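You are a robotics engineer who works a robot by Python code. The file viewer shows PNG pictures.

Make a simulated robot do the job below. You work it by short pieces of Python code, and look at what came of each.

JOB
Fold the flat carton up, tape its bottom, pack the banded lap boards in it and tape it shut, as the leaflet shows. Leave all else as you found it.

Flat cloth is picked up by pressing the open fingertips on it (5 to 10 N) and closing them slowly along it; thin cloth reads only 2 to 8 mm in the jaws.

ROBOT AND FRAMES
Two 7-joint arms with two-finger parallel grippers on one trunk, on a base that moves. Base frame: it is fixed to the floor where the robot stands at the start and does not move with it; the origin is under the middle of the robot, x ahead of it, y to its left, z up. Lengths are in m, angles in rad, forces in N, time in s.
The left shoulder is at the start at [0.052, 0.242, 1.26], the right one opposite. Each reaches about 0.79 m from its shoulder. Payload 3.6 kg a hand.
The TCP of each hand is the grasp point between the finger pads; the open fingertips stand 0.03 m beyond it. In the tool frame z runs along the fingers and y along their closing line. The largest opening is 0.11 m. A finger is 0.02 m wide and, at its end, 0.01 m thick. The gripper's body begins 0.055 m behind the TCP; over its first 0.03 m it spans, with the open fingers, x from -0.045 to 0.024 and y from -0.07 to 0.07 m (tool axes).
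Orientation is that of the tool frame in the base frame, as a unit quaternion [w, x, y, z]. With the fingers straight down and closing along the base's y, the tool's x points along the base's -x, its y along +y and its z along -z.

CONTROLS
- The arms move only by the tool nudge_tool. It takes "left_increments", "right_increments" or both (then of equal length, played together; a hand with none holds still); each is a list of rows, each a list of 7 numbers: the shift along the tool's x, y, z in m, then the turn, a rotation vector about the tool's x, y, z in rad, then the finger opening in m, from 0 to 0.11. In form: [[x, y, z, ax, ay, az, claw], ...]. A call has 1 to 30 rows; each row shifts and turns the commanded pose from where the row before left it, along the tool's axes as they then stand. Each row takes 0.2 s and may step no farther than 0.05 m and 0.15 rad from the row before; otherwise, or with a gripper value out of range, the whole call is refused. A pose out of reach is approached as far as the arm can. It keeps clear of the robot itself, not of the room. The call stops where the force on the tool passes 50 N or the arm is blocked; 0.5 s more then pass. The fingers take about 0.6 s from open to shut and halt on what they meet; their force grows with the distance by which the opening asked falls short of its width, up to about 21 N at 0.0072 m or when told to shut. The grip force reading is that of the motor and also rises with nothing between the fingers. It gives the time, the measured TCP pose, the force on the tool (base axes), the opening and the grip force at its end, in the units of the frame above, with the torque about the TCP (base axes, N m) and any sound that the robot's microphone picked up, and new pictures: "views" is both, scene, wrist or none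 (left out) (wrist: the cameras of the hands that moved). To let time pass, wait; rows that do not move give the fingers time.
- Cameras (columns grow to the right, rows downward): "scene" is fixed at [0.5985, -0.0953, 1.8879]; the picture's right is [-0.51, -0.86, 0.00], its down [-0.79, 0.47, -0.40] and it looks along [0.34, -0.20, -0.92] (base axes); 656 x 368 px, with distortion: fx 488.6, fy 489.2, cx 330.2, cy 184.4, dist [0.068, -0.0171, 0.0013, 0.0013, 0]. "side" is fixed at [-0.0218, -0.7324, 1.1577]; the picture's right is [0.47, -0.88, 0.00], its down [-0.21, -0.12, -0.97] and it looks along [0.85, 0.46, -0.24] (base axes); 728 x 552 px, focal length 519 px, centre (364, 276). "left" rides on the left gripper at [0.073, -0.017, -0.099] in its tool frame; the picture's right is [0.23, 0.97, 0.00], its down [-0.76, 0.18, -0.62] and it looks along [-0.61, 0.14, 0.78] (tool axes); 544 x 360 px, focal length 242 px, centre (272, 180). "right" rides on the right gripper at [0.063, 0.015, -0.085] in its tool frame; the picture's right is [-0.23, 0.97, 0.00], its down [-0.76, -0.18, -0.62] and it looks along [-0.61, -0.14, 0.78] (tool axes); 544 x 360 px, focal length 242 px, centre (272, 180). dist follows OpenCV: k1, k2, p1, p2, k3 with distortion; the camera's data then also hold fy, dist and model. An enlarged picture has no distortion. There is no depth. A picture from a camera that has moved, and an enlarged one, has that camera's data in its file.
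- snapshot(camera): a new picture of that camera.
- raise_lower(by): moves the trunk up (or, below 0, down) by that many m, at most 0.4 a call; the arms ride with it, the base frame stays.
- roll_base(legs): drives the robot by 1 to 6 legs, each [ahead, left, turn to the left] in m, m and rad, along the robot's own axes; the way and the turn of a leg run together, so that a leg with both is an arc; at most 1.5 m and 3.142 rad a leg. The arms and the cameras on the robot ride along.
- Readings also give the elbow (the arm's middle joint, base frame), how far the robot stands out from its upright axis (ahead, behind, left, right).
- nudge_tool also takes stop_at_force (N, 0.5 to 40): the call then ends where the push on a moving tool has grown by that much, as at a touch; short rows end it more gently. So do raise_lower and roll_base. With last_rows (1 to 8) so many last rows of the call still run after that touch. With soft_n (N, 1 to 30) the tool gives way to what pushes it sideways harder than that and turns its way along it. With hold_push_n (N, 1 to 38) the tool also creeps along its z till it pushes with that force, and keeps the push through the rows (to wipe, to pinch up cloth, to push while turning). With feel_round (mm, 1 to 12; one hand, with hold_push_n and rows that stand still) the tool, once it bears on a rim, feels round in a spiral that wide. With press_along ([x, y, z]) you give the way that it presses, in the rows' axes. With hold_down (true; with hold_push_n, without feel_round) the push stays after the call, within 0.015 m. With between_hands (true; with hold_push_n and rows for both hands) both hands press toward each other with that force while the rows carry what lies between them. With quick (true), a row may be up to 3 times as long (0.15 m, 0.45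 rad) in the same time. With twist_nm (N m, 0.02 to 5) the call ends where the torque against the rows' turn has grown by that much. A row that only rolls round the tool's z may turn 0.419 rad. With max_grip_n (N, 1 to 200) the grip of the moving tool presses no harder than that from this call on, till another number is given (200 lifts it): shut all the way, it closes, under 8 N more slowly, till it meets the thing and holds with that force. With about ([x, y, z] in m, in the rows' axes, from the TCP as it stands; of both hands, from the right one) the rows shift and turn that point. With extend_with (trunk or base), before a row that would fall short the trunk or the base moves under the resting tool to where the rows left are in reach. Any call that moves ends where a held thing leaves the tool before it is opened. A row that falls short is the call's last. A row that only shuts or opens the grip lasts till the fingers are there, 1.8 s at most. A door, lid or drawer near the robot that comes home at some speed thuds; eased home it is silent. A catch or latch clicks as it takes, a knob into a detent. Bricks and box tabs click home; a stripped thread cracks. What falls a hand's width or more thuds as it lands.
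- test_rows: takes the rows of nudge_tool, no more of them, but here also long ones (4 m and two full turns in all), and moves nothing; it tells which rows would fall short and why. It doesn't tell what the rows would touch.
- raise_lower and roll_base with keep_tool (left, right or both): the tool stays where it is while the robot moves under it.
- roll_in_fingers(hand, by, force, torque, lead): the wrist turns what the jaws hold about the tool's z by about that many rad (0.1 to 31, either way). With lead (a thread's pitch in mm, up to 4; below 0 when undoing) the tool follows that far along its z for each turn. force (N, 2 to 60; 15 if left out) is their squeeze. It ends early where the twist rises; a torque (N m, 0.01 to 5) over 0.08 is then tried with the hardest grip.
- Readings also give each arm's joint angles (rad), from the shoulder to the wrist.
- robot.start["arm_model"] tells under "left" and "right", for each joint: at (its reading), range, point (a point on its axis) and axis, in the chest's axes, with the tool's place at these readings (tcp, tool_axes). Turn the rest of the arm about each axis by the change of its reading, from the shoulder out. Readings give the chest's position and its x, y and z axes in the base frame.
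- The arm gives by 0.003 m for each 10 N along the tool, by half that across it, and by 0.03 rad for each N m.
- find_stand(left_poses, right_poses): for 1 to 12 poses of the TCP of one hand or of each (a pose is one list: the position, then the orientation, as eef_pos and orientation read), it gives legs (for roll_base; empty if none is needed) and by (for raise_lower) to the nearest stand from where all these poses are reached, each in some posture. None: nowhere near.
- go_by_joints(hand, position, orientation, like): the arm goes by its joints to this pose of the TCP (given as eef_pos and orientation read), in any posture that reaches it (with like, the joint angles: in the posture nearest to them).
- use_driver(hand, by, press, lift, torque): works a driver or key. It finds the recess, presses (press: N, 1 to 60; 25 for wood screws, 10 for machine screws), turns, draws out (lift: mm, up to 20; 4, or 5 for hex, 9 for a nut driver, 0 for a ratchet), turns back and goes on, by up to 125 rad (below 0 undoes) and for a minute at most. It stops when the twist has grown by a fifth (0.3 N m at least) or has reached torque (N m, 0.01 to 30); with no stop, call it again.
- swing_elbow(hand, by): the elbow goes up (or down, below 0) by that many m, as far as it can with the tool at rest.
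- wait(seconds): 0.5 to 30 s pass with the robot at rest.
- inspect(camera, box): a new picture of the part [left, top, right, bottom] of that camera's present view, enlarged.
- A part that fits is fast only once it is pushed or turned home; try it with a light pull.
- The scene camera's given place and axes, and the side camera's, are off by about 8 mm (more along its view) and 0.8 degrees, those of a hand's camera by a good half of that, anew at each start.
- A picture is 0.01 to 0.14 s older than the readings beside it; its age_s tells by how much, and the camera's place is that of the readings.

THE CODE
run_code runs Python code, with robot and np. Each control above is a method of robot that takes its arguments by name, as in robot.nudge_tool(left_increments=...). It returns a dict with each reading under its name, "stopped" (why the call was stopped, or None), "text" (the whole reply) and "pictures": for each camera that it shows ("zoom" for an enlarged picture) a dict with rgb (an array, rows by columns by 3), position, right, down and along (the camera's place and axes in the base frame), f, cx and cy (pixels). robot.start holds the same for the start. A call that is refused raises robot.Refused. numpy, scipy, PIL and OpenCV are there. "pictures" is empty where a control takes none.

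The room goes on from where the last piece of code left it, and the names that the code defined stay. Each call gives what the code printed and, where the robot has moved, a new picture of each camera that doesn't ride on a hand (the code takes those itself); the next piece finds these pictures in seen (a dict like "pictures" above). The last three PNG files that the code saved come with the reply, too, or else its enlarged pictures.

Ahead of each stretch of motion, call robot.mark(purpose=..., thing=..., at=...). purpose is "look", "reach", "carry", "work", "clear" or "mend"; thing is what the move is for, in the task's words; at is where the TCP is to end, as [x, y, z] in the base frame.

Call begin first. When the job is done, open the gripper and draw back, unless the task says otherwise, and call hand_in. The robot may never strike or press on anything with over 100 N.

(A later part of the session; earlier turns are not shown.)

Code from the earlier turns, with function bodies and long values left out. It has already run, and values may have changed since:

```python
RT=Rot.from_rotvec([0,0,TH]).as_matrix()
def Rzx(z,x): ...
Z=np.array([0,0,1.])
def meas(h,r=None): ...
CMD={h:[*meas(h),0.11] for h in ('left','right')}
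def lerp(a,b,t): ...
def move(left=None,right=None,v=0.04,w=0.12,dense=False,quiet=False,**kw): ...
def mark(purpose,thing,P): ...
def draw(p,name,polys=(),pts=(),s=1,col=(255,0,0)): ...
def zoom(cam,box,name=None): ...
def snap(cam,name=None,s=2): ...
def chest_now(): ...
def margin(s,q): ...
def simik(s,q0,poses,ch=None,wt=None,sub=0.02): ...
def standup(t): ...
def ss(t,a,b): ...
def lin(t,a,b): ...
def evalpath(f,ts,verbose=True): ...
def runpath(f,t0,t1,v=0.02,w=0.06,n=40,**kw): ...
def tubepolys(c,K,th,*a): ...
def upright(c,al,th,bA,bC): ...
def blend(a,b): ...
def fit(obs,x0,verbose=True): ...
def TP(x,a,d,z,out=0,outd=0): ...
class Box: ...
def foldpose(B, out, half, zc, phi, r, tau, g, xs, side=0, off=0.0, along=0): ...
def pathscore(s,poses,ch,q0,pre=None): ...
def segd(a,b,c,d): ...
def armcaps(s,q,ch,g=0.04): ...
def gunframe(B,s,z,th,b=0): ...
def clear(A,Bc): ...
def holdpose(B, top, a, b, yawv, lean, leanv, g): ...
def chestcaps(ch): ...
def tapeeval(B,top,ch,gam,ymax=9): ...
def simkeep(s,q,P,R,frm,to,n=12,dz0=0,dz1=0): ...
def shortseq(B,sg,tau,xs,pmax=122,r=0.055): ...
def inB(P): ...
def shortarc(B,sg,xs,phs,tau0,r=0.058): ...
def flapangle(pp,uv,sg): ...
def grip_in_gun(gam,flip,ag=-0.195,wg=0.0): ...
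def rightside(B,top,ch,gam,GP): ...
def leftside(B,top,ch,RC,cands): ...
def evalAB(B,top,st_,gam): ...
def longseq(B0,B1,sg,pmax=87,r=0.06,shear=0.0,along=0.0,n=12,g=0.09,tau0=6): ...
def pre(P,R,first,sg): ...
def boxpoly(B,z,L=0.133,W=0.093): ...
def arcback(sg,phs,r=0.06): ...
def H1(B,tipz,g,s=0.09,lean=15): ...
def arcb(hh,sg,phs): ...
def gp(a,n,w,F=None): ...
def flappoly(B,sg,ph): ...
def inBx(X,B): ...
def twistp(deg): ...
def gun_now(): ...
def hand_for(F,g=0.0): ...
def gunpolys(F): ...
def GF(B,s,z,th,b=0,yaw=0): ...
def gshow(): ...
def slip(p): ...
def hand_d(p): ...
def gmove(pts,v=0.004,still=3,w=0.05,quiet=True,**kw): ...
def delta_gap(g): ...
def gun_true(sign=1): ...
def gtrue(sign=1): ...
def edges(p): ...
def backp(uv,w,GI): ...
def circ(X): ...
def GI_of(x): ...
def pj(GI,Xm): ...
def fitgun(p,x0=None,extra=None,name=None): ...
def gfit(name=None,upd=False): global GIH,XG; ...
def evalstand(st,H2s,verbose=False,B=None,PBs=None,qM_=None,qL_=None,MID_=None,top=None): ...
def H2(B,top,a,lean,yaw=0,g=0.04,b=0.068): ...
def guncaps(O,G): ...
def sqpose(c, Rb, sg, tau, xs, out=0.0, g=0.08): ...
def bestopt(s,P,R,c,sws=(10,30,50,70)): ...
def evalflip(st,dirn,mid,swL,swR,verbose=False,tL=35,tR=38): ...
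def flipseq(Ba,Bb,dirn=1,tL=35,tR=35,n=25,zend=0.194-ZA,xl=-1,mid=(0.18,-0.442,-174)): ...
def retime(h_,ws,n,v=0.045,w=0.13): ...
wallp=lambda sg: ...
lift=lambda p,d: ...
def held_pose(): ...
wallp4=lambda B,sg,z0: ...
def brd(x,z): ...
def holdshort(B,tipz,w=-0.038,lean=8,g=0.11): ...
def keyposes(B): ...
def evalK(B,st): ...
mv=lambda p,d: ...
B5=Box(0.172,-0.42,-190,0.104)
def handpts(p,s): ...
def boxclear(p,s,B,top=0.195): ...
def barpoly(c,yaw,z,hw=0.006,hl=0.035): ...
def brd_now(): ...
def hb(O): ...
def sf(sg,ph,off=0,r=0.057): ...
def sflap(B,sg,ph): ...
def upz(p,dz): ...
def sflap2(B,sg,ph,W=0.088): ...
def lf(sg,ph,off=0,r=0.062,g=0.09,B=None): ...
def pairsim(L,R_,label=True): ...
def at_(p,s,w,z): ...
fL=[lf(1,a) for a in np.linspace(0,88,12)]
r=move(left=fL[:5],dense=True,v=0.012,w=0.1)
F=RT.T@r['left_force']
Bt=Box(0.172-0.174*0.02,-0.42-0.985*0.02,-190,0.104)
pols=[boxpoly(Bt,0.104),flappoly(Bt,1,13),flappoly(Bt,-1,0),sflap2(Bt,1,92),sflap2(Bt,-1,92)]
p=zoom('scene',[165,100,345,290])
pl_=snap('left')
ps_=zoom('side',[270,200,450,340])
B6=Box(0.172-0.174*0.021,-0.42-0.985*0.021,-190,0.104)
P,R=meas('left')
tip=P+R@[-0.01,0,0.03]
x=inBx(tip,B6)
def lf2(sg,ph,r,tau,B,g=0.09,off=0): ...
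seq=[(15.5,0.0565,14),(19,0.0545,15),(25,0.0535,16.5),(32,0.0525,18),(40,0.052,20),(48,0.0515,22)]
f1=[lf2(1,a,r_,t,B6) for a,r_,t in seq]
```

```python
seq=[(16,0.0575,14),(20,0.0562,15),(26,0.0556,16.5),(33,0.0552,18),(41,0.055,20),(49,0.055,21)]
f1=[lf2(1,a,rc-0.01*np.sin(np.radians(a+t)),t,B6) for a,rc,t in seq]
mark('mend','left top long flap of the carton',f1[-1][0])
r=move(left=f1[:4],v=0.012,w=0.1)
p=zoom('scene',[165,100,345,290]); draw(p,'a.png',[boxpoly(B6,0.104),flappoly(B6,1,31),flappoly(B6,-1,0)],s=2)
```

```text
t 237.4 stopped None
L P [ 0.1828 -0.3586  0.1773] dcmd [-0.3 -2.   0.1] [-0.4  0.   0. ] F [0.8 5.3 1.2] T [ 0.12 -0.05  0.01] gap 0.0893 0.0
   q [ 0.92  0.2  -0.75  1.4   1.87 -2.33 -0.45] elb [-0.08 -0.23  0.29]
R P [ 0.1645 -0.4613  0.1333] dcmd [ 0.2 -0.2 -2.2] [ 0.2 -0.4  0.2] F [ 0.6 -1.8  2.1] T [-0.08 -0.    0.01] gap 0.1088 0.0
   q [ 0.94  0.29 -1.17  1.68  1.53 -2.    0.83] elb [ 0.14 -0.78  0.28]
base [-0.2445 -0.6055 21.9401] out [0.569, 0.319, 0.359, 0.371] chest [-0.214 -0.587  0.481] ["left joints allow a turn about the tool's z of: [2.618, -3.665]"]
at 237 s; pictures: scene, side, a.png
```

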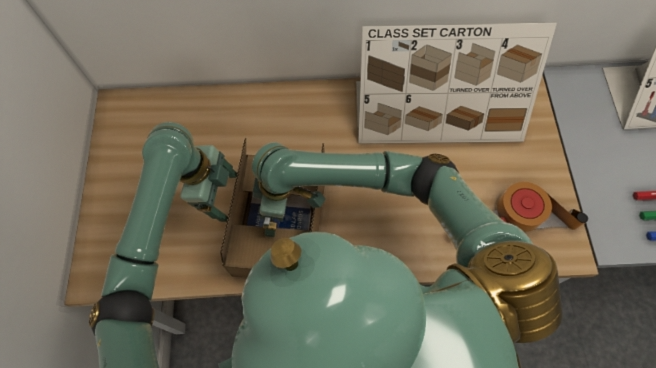

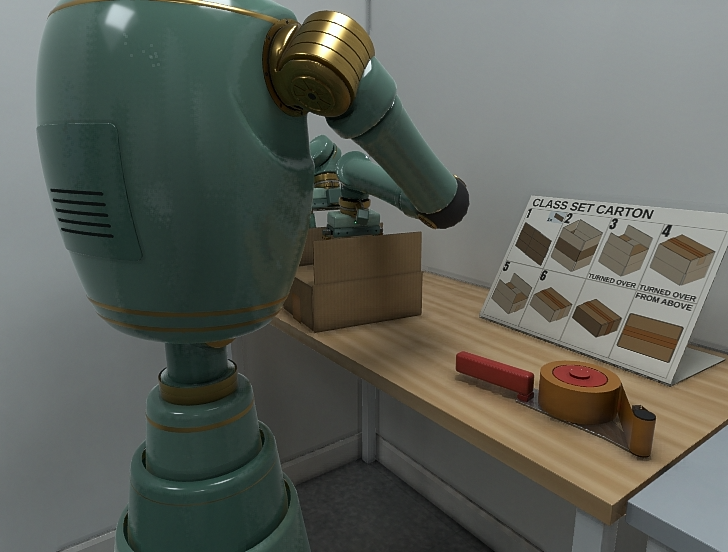

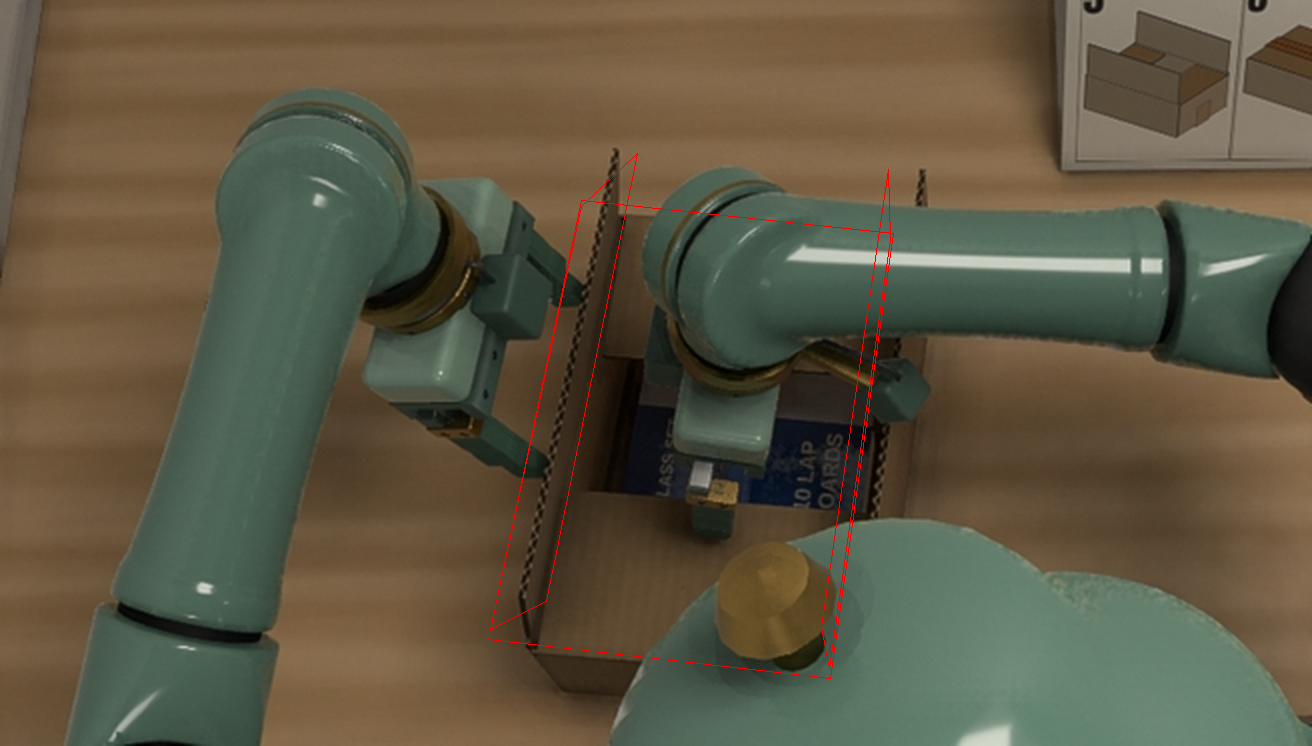

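```python
def shB(d,da=0,ds=0):
    B=Box(*(B5.c[:2]-d*B5.w[:2]+ds*B5.u[:2]),-190+da,0.104); B.zs=B5.zs; return B
B7=shB(0.0395)
P,R=meas('left'); tip=P+R@[-0.01,0,0.03]; x=inBx(tip,B7); print(x, 'phi',np.degrees(np.arctan2(0.093-x[1],x[2]-0.104)))
print(inBx(meas('right')[0],B7))
pols=[boxpoly(B7,0.104),flappoly(B7,1,10),flappoly(B7,-1,0),sflap2(B7,1,92),sflap2(B7,-1,92)]
p=zoom('scene',[165,100,345,290]); draw(p,'a.png',pols,s=2)
pl_=snap('left'); draw(pl_,'b.png',[boxpoly(B7,0.104),flappoly(B7,1,10)],s=2)
ps_=zoom('side',[270,200,450,340]); draw(ps_,'c.png',[boxpoly(B7,0.104),boxpoly(B7,0.0),flappoly(B7,-1,0),flappoly(B7,1,10)],s=1.5)
```

```text
[0.0001 0.0832 0.1517] phi 11.609907636324124
[ 0.0002 -0.0025  0.1333]
at 237 s; pictures: a.png, b.png, c.png
```

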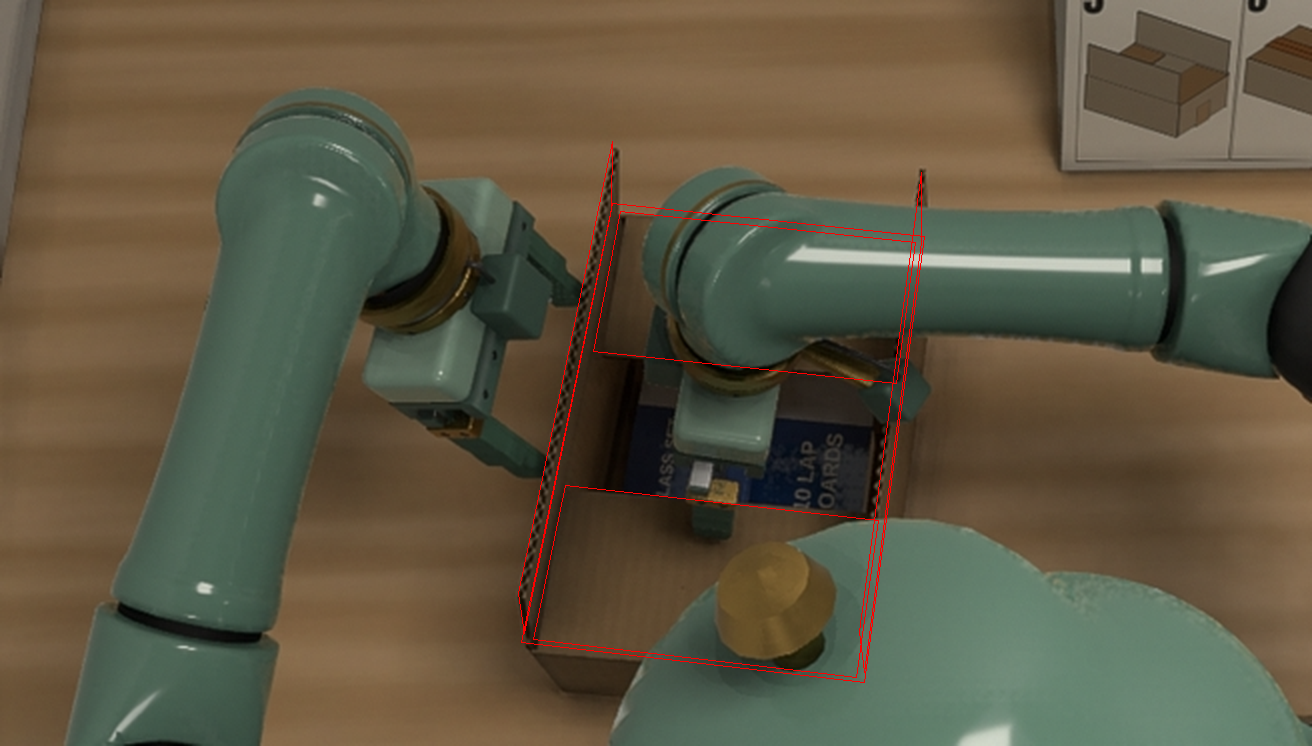

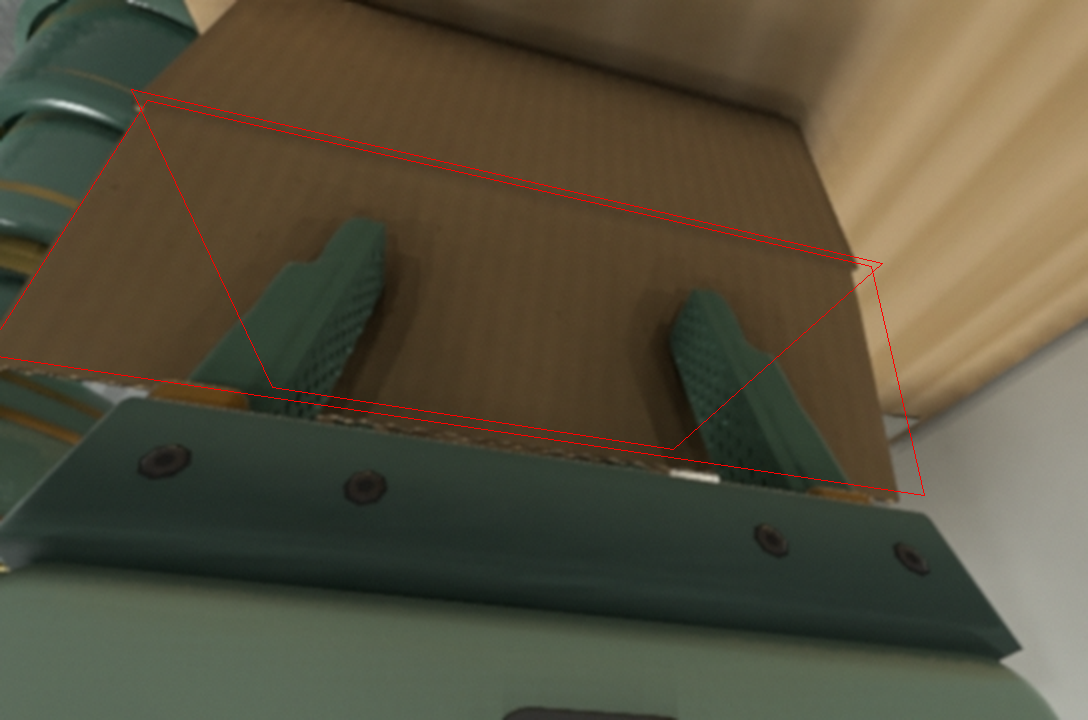

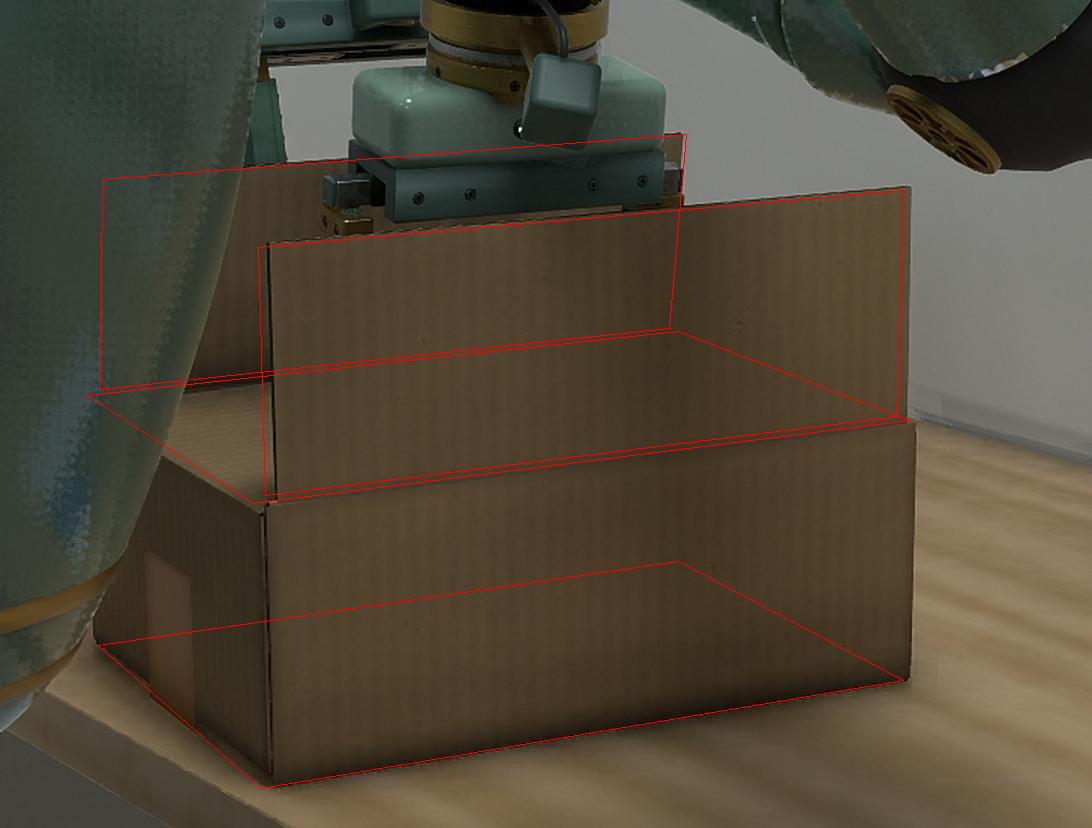

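```python
def tippose(B,sg,w,z,tau,g=0.09,xoff=0.0,s=0.0):
    t=np.radians(tau); out=sg*B.w; zt=-Z*np.cos(t)-out*np.sin(t); xo=out*np.cos(t)-Z*np.sin(t)
    return (B.P(s,sg*w,z)-xoff*xo-0.03*zt,Rzx(zt,xo),g)
def edge(B,sg,ph,tau=30,dl=0.002,xoff=-0.002,g=0.09,r=0.0895):
    p=np.radians(ph); rr=r-dl
    return tippose(B,sg,0.09-rr*np.sin(p)+0.002*np.cos(p),B.zl+rr*np.cos(p)+0.002*np.sin(p),tau,g,xoff)
wL=[tippose(B7,1,0.094,0.166,22,xoff=-0.01),tippose(B7,1,0.096,0.188,27,xoff=-0.01),tippose(B7,1,0.094,0.202,30,xoff=-0.01),edge(B7,1,1,dl=-0.003),edge(B7,1,4)]
Rc=tuple(CMD['right']); Rn=holdshort(B7,0.097,w=-0.04)
wR=[Rc,lerp(Rc,Rn,0.35),lerp(Rc,Rn,0.7),lerp(Rc,Rn,0.95),Rn]
for a in wL: print(inBx(a[0]+0.03*a[1][:,2],B7))
eL=[edge(B7,1,a) for a in (10,17,25,34,43,52)]
o=pairsim(wL+eL,wR+[Rn]*6)
mark('mend','left top long flap of the carton',wL[-1][0])
r=move(left=wL,right=wR,v=0.02,w=0.1)
pols=[boxpoly(B7,0.104),flappoly(B7,1,4),flappoly(B7,-1,0)]
p=zoom('scene',[165,100,345,290]); draw(p,'a.png',pols,s=2)
pl_=snap('left'); draw(pl_,'b.png',[boxpoly(B7,0.104),flappoly(B7,1,4)],s=2)
ps_=zoom('side',[280,190,400,280]); draw(ps_,'c.png',[flappoly(B7,1,4)],s=1.5)
```

```text
[0.     0.1033 0.1623]
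[-0.      0.1049  0.1835]
[0.     0.1027 0.197 ]
[0.     0.0921 0.1955]
[-0.      0.0876  0.1904]
L [ 0.185 -0.346  0.19 ] [ 0.94  0.22 -0.71  1.36  1.95 -2.34 -0.48] m0.52 e0.000 ely -0.22 | R [ 0.165 -0.462  0.131] [ 0.93  0.28 -1.17  1.68  1.51 -1.98  0.82] m0.69 e0.000 cl 0.067 hand-wr ch 0.200 0.172
L [ 0.186 -0.342  0.21 ] [ 0.97  0.24 -0.69  1.34  2.07 -2.35 -0.47] m0.51 e0.000 ely -0.21 | R [ 0.162 -0.476  0.13 ] [ 0.91  0.33 -1.17  1.74  1.52 -1.99  0.83] m0.73 e0.000 cl 0.089 hand-wr ch 0.208 0.167
L [ 0.186 -0.343  0.223] [ 0.99  0.25 -0.68  1.33  2.14 -2.36 -0.46] m0.51 e0.000 ely -0.21 | R [ 0.16  -0.49   0.129] [ 0.9   0.37 -1.17  1.79  1.52 -1.99  0.84] m0.72 e0.000 cl 0.102 f2-body ch 0.212 0.162
L [ 0.184 -0.353  0.222] [ 0.98  0.24 -0.69  1.35  2.13 -2.35 -0.45] m0.52 e0.000 ely -0.21 | R [ 0.158 -0.5    0.128] [ 0.88  0.4  -1.17  1.82  1.52 -1.99  0.84] m0.69 e0.000 cl 0.102 f2-body ch 0.209 0.159
L [ 0.183 -0.358  0.216] [ 0.97  0.23 -0.69  1.35  2.11 -2.34 -0.45] m0.53 e0.000 ely -0.21 | R [ 0.157 -0.502  0.128] [ 0.88  0.41 -1.16  1.83  1.52 -1.99  0.84] m0.68 e0.000 cl 0.100 f2-body ch 0.205 0.158
L [ 0.181 -0.367  0.215] [ 0.96  0.22 -0.7   1.37  2.1  -2.33 -0.44] m0.53 e0.000 ely -0.22 | R [ 0.157 -0.502  0.128] [ 0.88  0.41 -1.16  1.83  1.52 -1.99  0.84] m0.68 e0.000 cl 0.091 f2-body ch 0.203 0.158
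L [ 0.18  -0.377  0.213] [ 0.95  0.21 -0.7   1.39  2.08 -2.32 -0.42] m0.55 e0.000 ely -0.22 | R [ 0.157 -0.502  0.128] [ 0.88  0.41 -1.16  1.83  1.52 -1.99  0.84] m0.68 e0.000 cl 0.080 f2-body ch 0.199 0.158
L [ 0.178 -0.388  0.209] [ 0.93  0.19 -0.71  1.4   2.06 -2.3  -0.41] m0.56 e0.000 ely -0.23 | R [ 0.157 -0.502  0.128] [ 0.88  0.41 -1.16  1.83  1.52 -1.99  0.84] m0.68 e0.000 cl 0.070 f2-body ch 0.194 0.158
L [ 0.175 -0.4    0.203] [ 0.91  0.17 -0.71  1.42  2.02 -2.29 -0.41] m0.57 e0.000 ely -0.23 | R [ 0.157 -0.502  0.128] [ 0.88  0.41 -1.16  1.83  1.52 -1.99  0.84] m0.68 e0.000 cl 0.059 f2-body ch 0.187 0.158
L [ 0.174 -0.411  0.194] [ 0.88  0.15 -0.72  1.42  1.98 -2.27 -0.42] m0.56 e0.000 ely -0.24 | R [ 0.157 -0.502  0.128] [ 0.88  0.41 -1.16  1.83  1.52 -1.99  0.84] m0.68 e0.000 cl 0.051 f2-body ch 0.180 0.158
L [ 0.172 -0.42   0.184] [ 0.86  0.13 -0.72  1.42  1.94 -2.25 -0.43] m0.54 e0.000 ely -0.25 | R [ 0.157 -0.502  0.128] [ 0.88  0.41 -1.16  1.83  1.52 -1.99  0.84] m0.68 e0.000 cl 0.046 f2-body ch 0.173 0.158
t 239.0 stopped None
L P [ 0.183  -0.3575  0.2201] dcmd [-0.1 -0.3 -3.7] [0.2 0.2 0.2] F [ 1.6 -0.8  6.9] T [-0.09  0.11 -0.02] gap 0.0894 0.0
   q [ 0.98  0.24 -0.71  1.36  2.12 -2.32 -0.46] elb [-0.08 -0.21  0.3 ]
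R P [ 0.1578 -0.5035  0.1297] dcmd [-0.4  1.1 -1.6] [-0.1 -0.2  0.1] F [-0.5  2.1  3. ] T [ 0.05 -0.05 -0.01] gap 0.1088 0.1
   q [ 0.89  0.42 -1.17  1.83  1.54 -1.99  0.85] elb [ 0.14 -0.82  0.28]
base [-0.2445 -0.6054 21.9401] out [0.588, 0.319, 0.373, 0.41] chest [-0.215 -0.587  0.482] ["left joints allow a turn about the tool's z of: [2.793, -4.189]", "right joints allow a turn about the tool's z of: [2.094, -3.84]"]
at 239 s; pictures: scene, side, a.png, b.png, c.png
```

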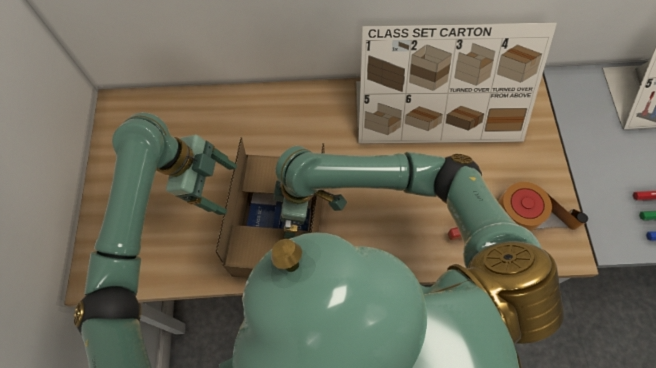

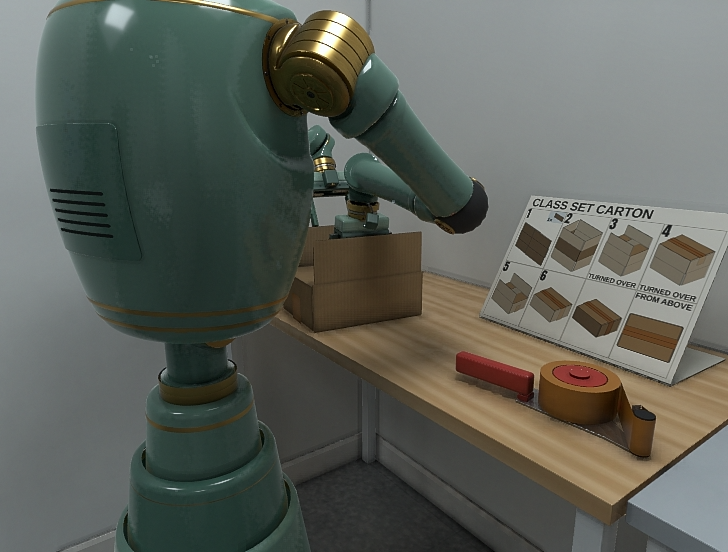

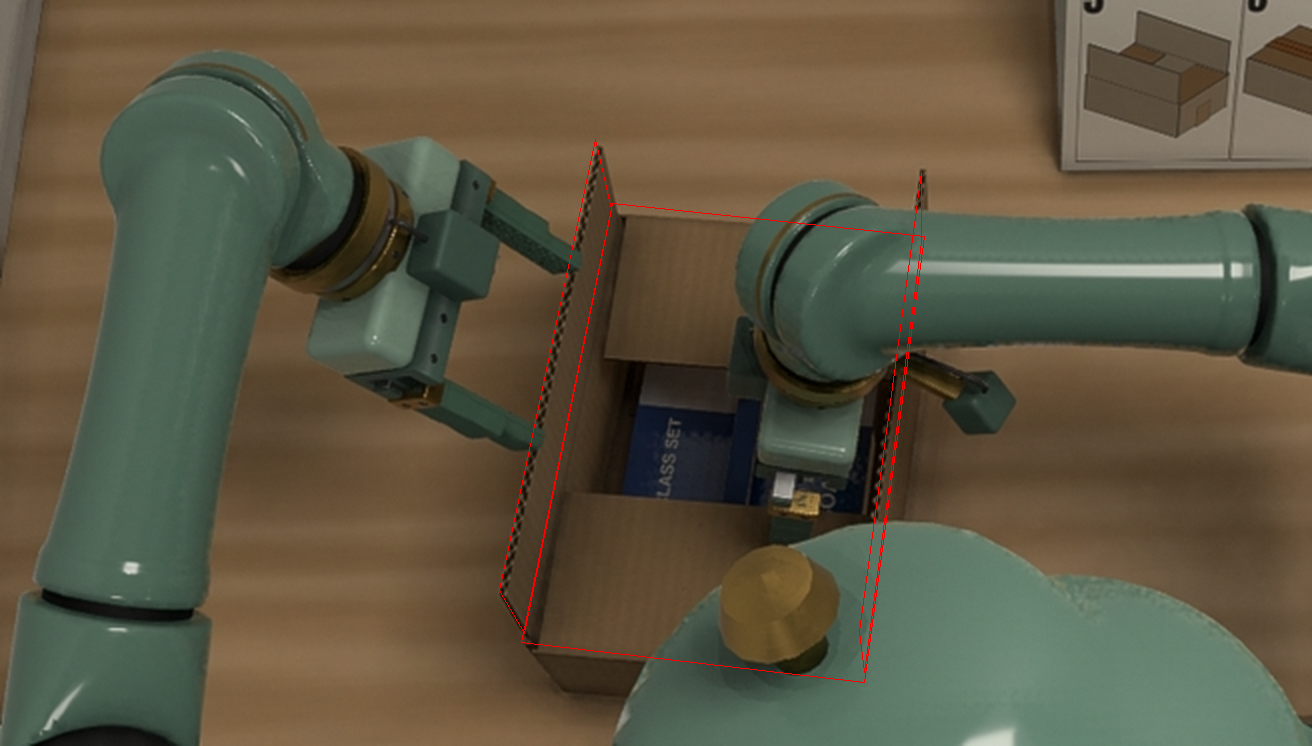

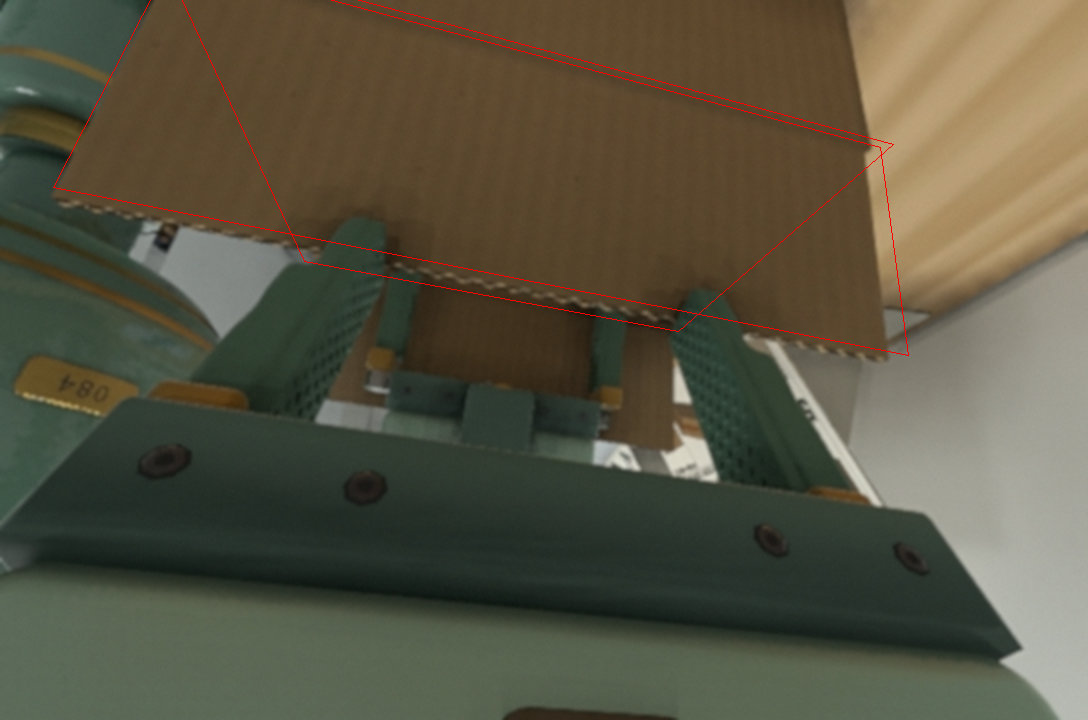

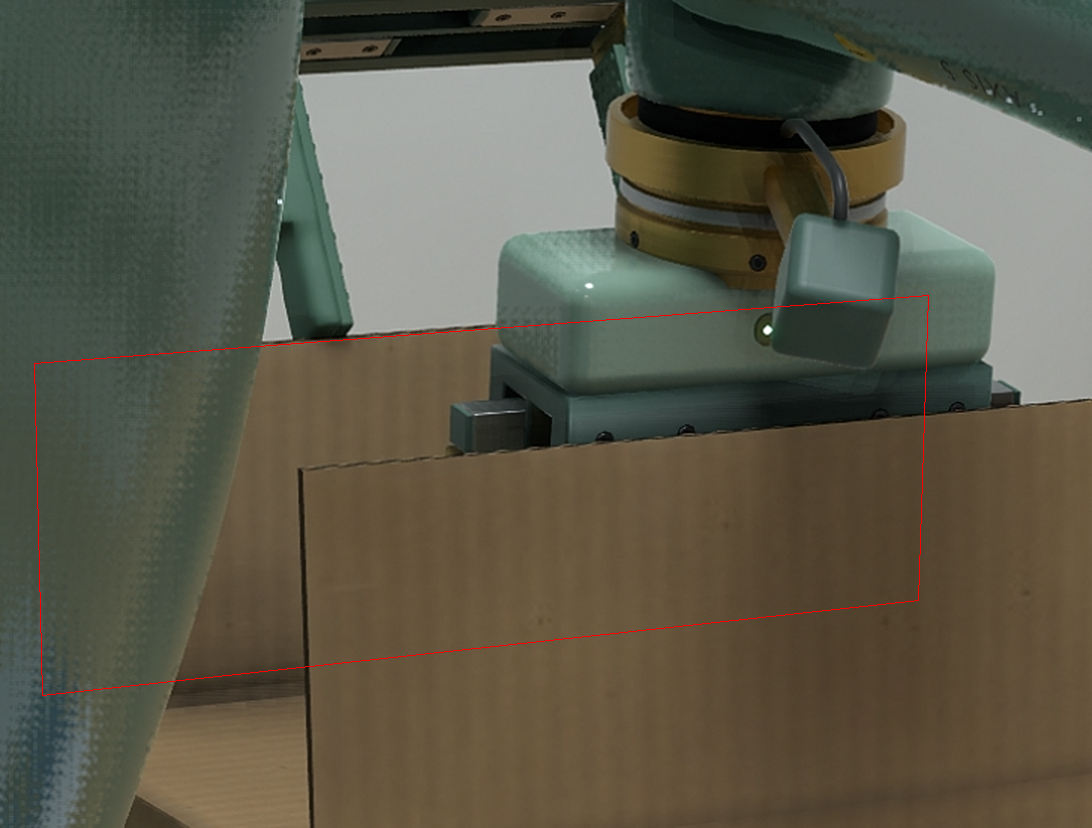

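```python
mark('work','left top long flap of the carton',eL[-1][0])
r=move(left=eL[:3],v=0.012,w=0.1)
pols=[boxpoly(B7,0.104),flappoly(B7,1,25),flappoly(B7,-1,0)]
p=zoom('scene',[165,100,345,290]); draw(p,'a.png',pols,s=2)
pl_=snap('left'); draw(pl_,'b.png',[boxpoly(B7,0.104),flappoly(B7,1,25)],s=2)
```

```text
t 240.2 stopped None
L P [ 0.1778 -0.3877  0.2119] dcmd [-0.2 -0.7 -2.8] [0.1 0.2 0.1] F [1.4 0.8 8.1] T [-0.07  0.14 -0.01] gap 0.0893 0.0
   q [ 0.94  0.2  -0.71  1.41  2.07 -2.3  -0.41] elb [-0.07 -0.22  0.29]
R P [ 0.1579 -0.5036  0.1295] dcmd [-0.4  1.2 -1.4] [ 0.2 -0.2  0.1] F [0.2 1.1 1.9] T [ 0.02 -0.04  0.01] gap 0.1088 0.1
   q [ 0.9   0.42 -1.17  1.84  1.54 -1.99  0.85] elb [ 0.14 -0.81  0.28]
base [-0.2445 -0.6055 21.9401] out [0.573, 0.319, 0.359, 0.41] chest [-0.214 -0.587  0.479] ["left joints allow a turn about the tool's z of: [2.793, -4.189]"]
at 240 s; pictures: scene, side, a.png, b.png
```

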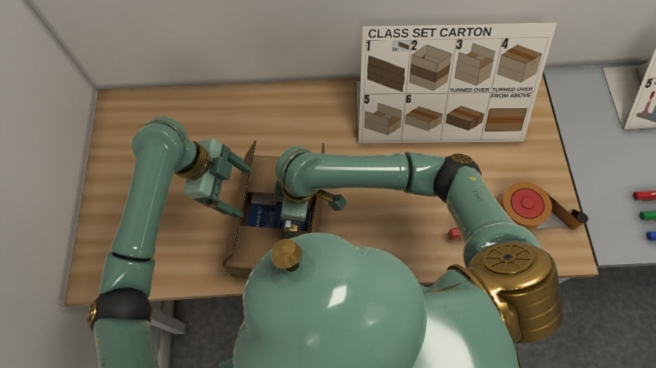

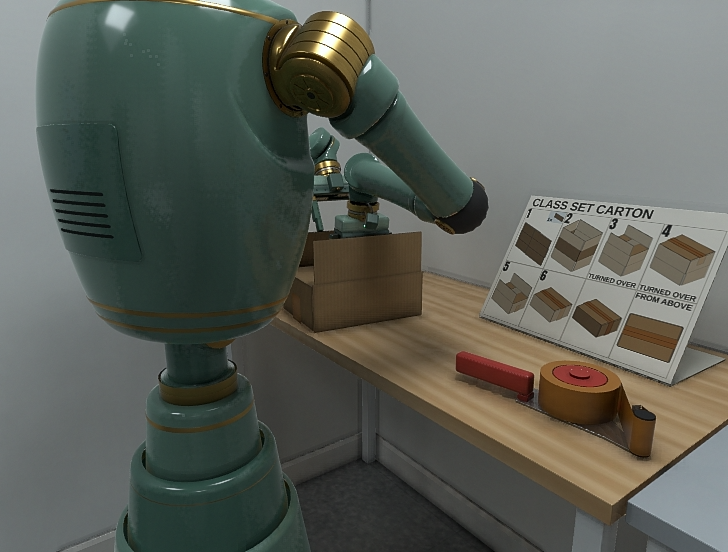

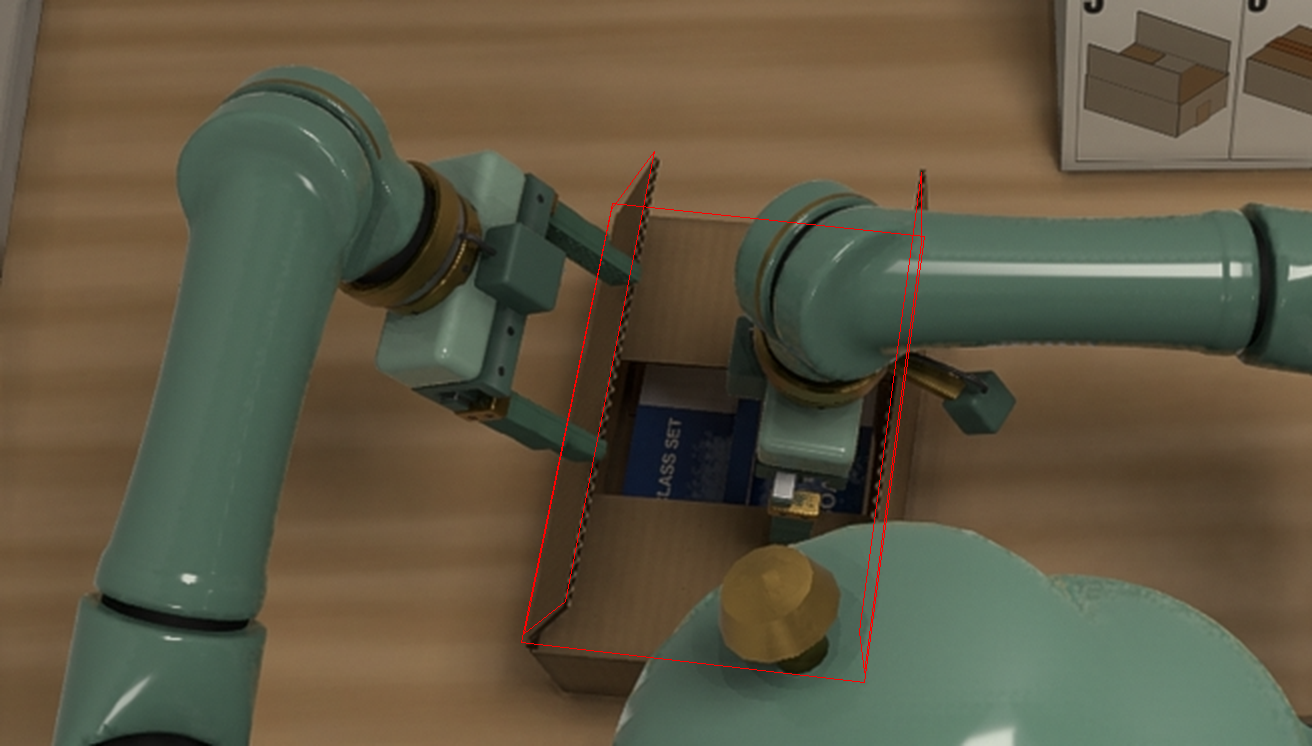

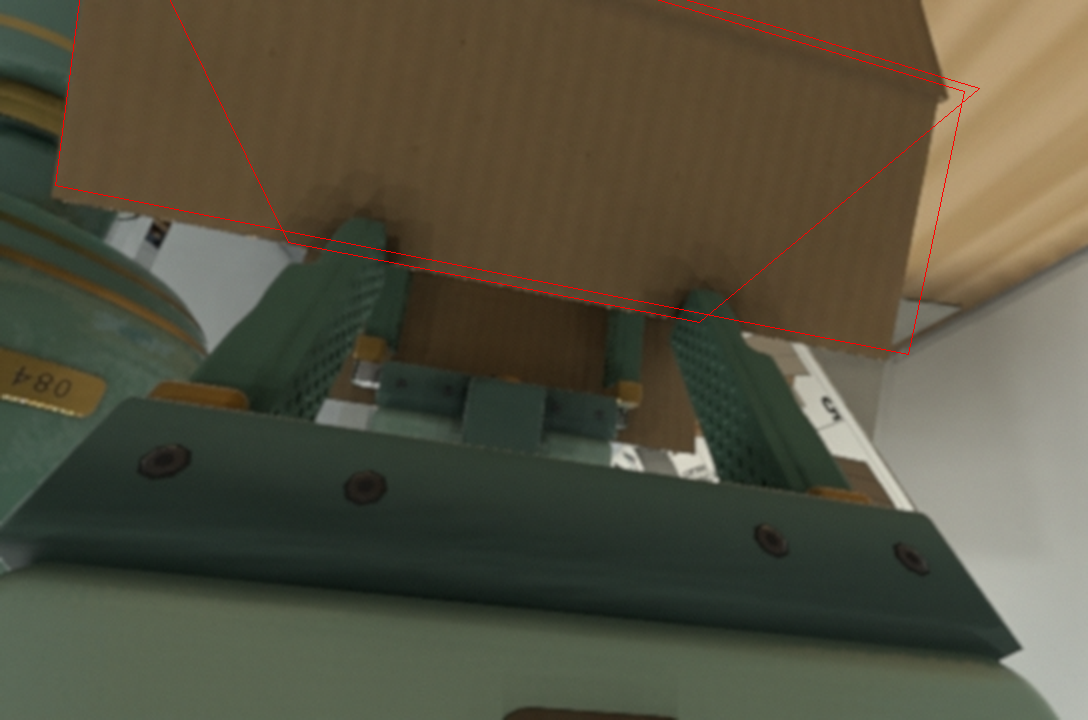

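```python
wL=[edge(B7,1,34),edge(B7,1,43,xoff=-0.003),lf2(1,52,0.083,30,B7,off=-0.001),lf2(1,62,0.076,30,B7),lf2(1,72,0.070,29,B7),lf2(1,81,0.068,28,B7),lf2(1,87,0.068,27,B7),lf2(1,89,0.068,27,B7),lf2(1,90,0.068,27,B7),lf2(1,90,0.068,27,B7),lf2(1,90,0.068,27,B7,off=-0.002)]
Rp=lf(-1,0,off=0.006,B=B7)
def atB(p,B,s,w,z): return (B.P(s,w,z),)+tuple(p[1:])
wR=[Rn,Rn,Rn,upz(Rn,0.02),upz(Rn,0.055),atB(lerp(Rn,Rp,0.2),B7,0,-0.048,0.218),atB(lerp(Rn,Rp,0.4),B7,0,-0.066,0.24),atB(lerp(Rn,Rp,0.7),B7,0,-0.1,0.243),atB(Rp,B7,0,-0.121,0.23),atB(Rp,B7,0,-0.118,0.208),Rp]
for a in wL: print(inBx(a[0]+0.03*a[1][:,2],B7))
o=pairsim(wL,wR)
fR=[lf(-1,a,B=B7) for a in np.linspace(0,88,12)]
o2=simik('right',o[1][-1][0],fR); c=chest_now()
print([round(float(margin('right',x[0])),2) for x in o2],[round(float(clear(armcaps('left',o[0][-1][0],c,0.09),armcaps('right',x[0],c,0.09))[0]),3) for x in o2])
```

```text
[0.     0.0445 0.1767]
[0.     0.0344 0.1679]
[-0.      0.0267  0.1578]
[-0.      0.0245  0.1426]
[-0.      0.0249  0.1303]
[0.     0.0238 0.1208]
[-0.      0.0225  0.1146]
[-0.      0.0221  0.1126]
[0.     0.022  0.1115]
[0.     0.022  0.1115]
[0.     0.022  0.1095]
L [ 0.175 -0.4    0.203] [ 0.91  0.18 -0.72  1.42  2.03 -2.29 -0.41] m0.58 e0.000 ely -0.23 | R [ 0.157 -0.502  0.128] [ 0.89  0.41 -1.17  1.84  1.53 -1.99  0.85] m0.68 e0.000 cl 0.059 f2-body ch 0.188 0.158
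L [ 0.174 -0.41   0.194] [ 0.89  0.16 -0.72  1.42  1.99 -2.27 -0.42] m0.56 e0.000 ely -0.24 | R [ 0.157 -0.502  0.128] [ 0.89  0.41 -1.17  1.84  1.53 -1.99  0.85] m0.68 e0.000 cl 0.052 f2-body ch 0.181 0.158
L [ 0.172 -0.418  0.184] [ 0.86  0.14 -0.72  1.42  1.95 -2.25 -0.43] m0.54 e0.000 ely -0.25 | R [ 0.157 -0.502  0.128] [ 0.89  0.41 -1.17  1.84  1.53 -1.99  0.85] m0.68 e0.000 cl 0.048 f2-body ch 0.174 0.158
L [ 0.172 -0.42   0.169] [ 0.83  0.12 -0.71  1.4   1.89 -2.23 -0.48] m0.52 e0.000 ely -0.25 | R [ 0.157 -0.502  0.148] [ 0.93  0.42 -1.17  1.87  1.6  -2.03  0.9 ] m0.64 e0.000 cl 0.049 f1-f2 ch 0.167 0.157
L [ 0.172 -0.42   0.157] [ 0.81  0.11 -0.7   1.38  1.84 -2.22 -0.51] m0.51 e0.000 ely -0.26 | R [ 0.157 -0.502  0.183] [ 1.02  0.43 -1.17  1.92  1.72 -2.1   1.  ] m0.59 e0.000 cl 0.051 f1-f2 ch 0.163 0.155
L [ 0.172 -0.422  0.147] [ 0.8   0.1  -0.71  1.37  1.8  -2.2  -0.53] m0.50 e0.000 ely -0.26 | R [ 0.157 -0.506  0.218] [ 1.11  0.45 -1.18  1.96  1.86 -2.16  1.08] m0.55 e0.000 cl 0.073 f1-f2 ch 0.159 0.154
L [ 0.171 -0.423  0.141] [ 0.79  0.1  -0.71  1.37  1.77 -2.2  -0.54] m0.50 e0.000 ely -0.26 | R [ 0.154 -0.524  0.24 ] [ 1.17  0.5  -1.18  2.04  1.96 -2.18  1.14] m0.48 e0.000 cl 0.089 body-f2 ch 0.156 0.150
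L [ 0.171 -0.424  0.139] [ 0.79  0.09 -0.71  1.37  1.76 -2.19 -0.55] m0.50 e0.000 ely -0.26 | R [ 0.148 -0.557  0.243] [ 1.16  0.6  -1.18  2.14  1.99 -2.18  1.16] m0.37 e0.000 cl 0.122 body-f2 ch 0.155 0.145
L [ 0.171 -0.424  0.138] [ 0.79  0.09 -0.71  1.37  1.76 -2.19 -0.55] m0.49 e0.000 ely -0.26 | R [ 0.144 -0.578  0.23 ] [ 1.11  0.67 -1.17  2.19  1.96 -2.17  1.13] m0.32 e0.000 cl 0.143 body-f2 ch 0.154 0.142
L [ 0.171 -0.424  0.138] [ 0.79  0.09 -0.71  1.37  1.76 -2.19 -0.55] m0.49 e0.000 ely -0.26 | R [ 0.145 -0.575  0.208] [ 1.04  0.65 -1.16  2.17  1.87 -2.15  1.09] m0.35 e0.000 cl 0.133 f1-f2 ch 0.154 0.142
L [ 0.171 -0.424  0.136] [ 0.78  0.09 -0.71  1.36  1.75 -2.18 -0.56] m0.49 e0.000 ely -0.27 | R [ 0.146 -0.569  0.196] [ 1.01  0.63 -1.16  2.14  1.83 -2.14  1.06] m0.38 e0.000 cl 0.123 f1-f2 ch 0.154 0.143
[0.4, 0.4, 0.41, 0.42, 0.43, 0.45, 0.46, 0.48, 0.49, 0.5, 0.5, 0.52] [0.118, 0.11, 0.102, 0.093, 0.083, 0.073, 0.063, 0.054, 0.045, 0.039, 0.036, 0.033]
at 240 s; pictures: none, as the robot has not moved
```

```python
mark('work','top long flaps of the carton',wL[-1][0])
r=move(left=wL,right=wR,v=[0.014,0.014,0.014,0.03,0.036,0.036,0.036,0.036,0.036,0.03,0.02],w=0.12)
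pols=[boxpoly(B7,0.104),flappoly(B7,1,90),flappoly(B7,-1,0)]
p=zoom('scene',[165,100,345,290]); draw(p,'a.png',pols,s=2)
pl_=snap('left'); draw(pl_,'b.png',pols,s=2)
pr_=snap('right'); draw(pr_,'c.png',pols,s=2)
```

```text
t 242.9 stopped None
L P [ 0.1713 -0.4247  0.1375] dcmd [-0.   0.9 -1.2] [ 0.4 -0.   0.1] F [-0.3 -0.5  6.1] T [-0.06 -0.02  0.  ] gap 0.0894 0.0
   q [ 0.79  0.09 -0.71  1.36  1.76 -2.18 -0.56] elb [-0.09 -0.27  0.26]
R P [ 0.1466 -0.5681  0.1993] dcmd [-0.9 -1.2 -3.5] [0.  0.1 0.1] F [-0.1 -0.4  0.3] T [ 0.   -0.01 -0.02] gap 0.0899 0.1
   q [ 1.01  0.62 -1.16  2.13  1.84 -2.15  1.07] elb [ 0.16 -0.87  0.33]
base [-0.2445 -0.6055 21.9401] out [0.549, 0.319, 0.324, 0.474] chest [-0.214 -0.587  0.48 ] ["left joints allow a turn about the tool's z of: [2.443, -3.665]", "right joints allow a turn about the tool's z of: [1.92, -4.363]"]
at 243 s; pictures: scene, side, a.png, b.png, c.png
```

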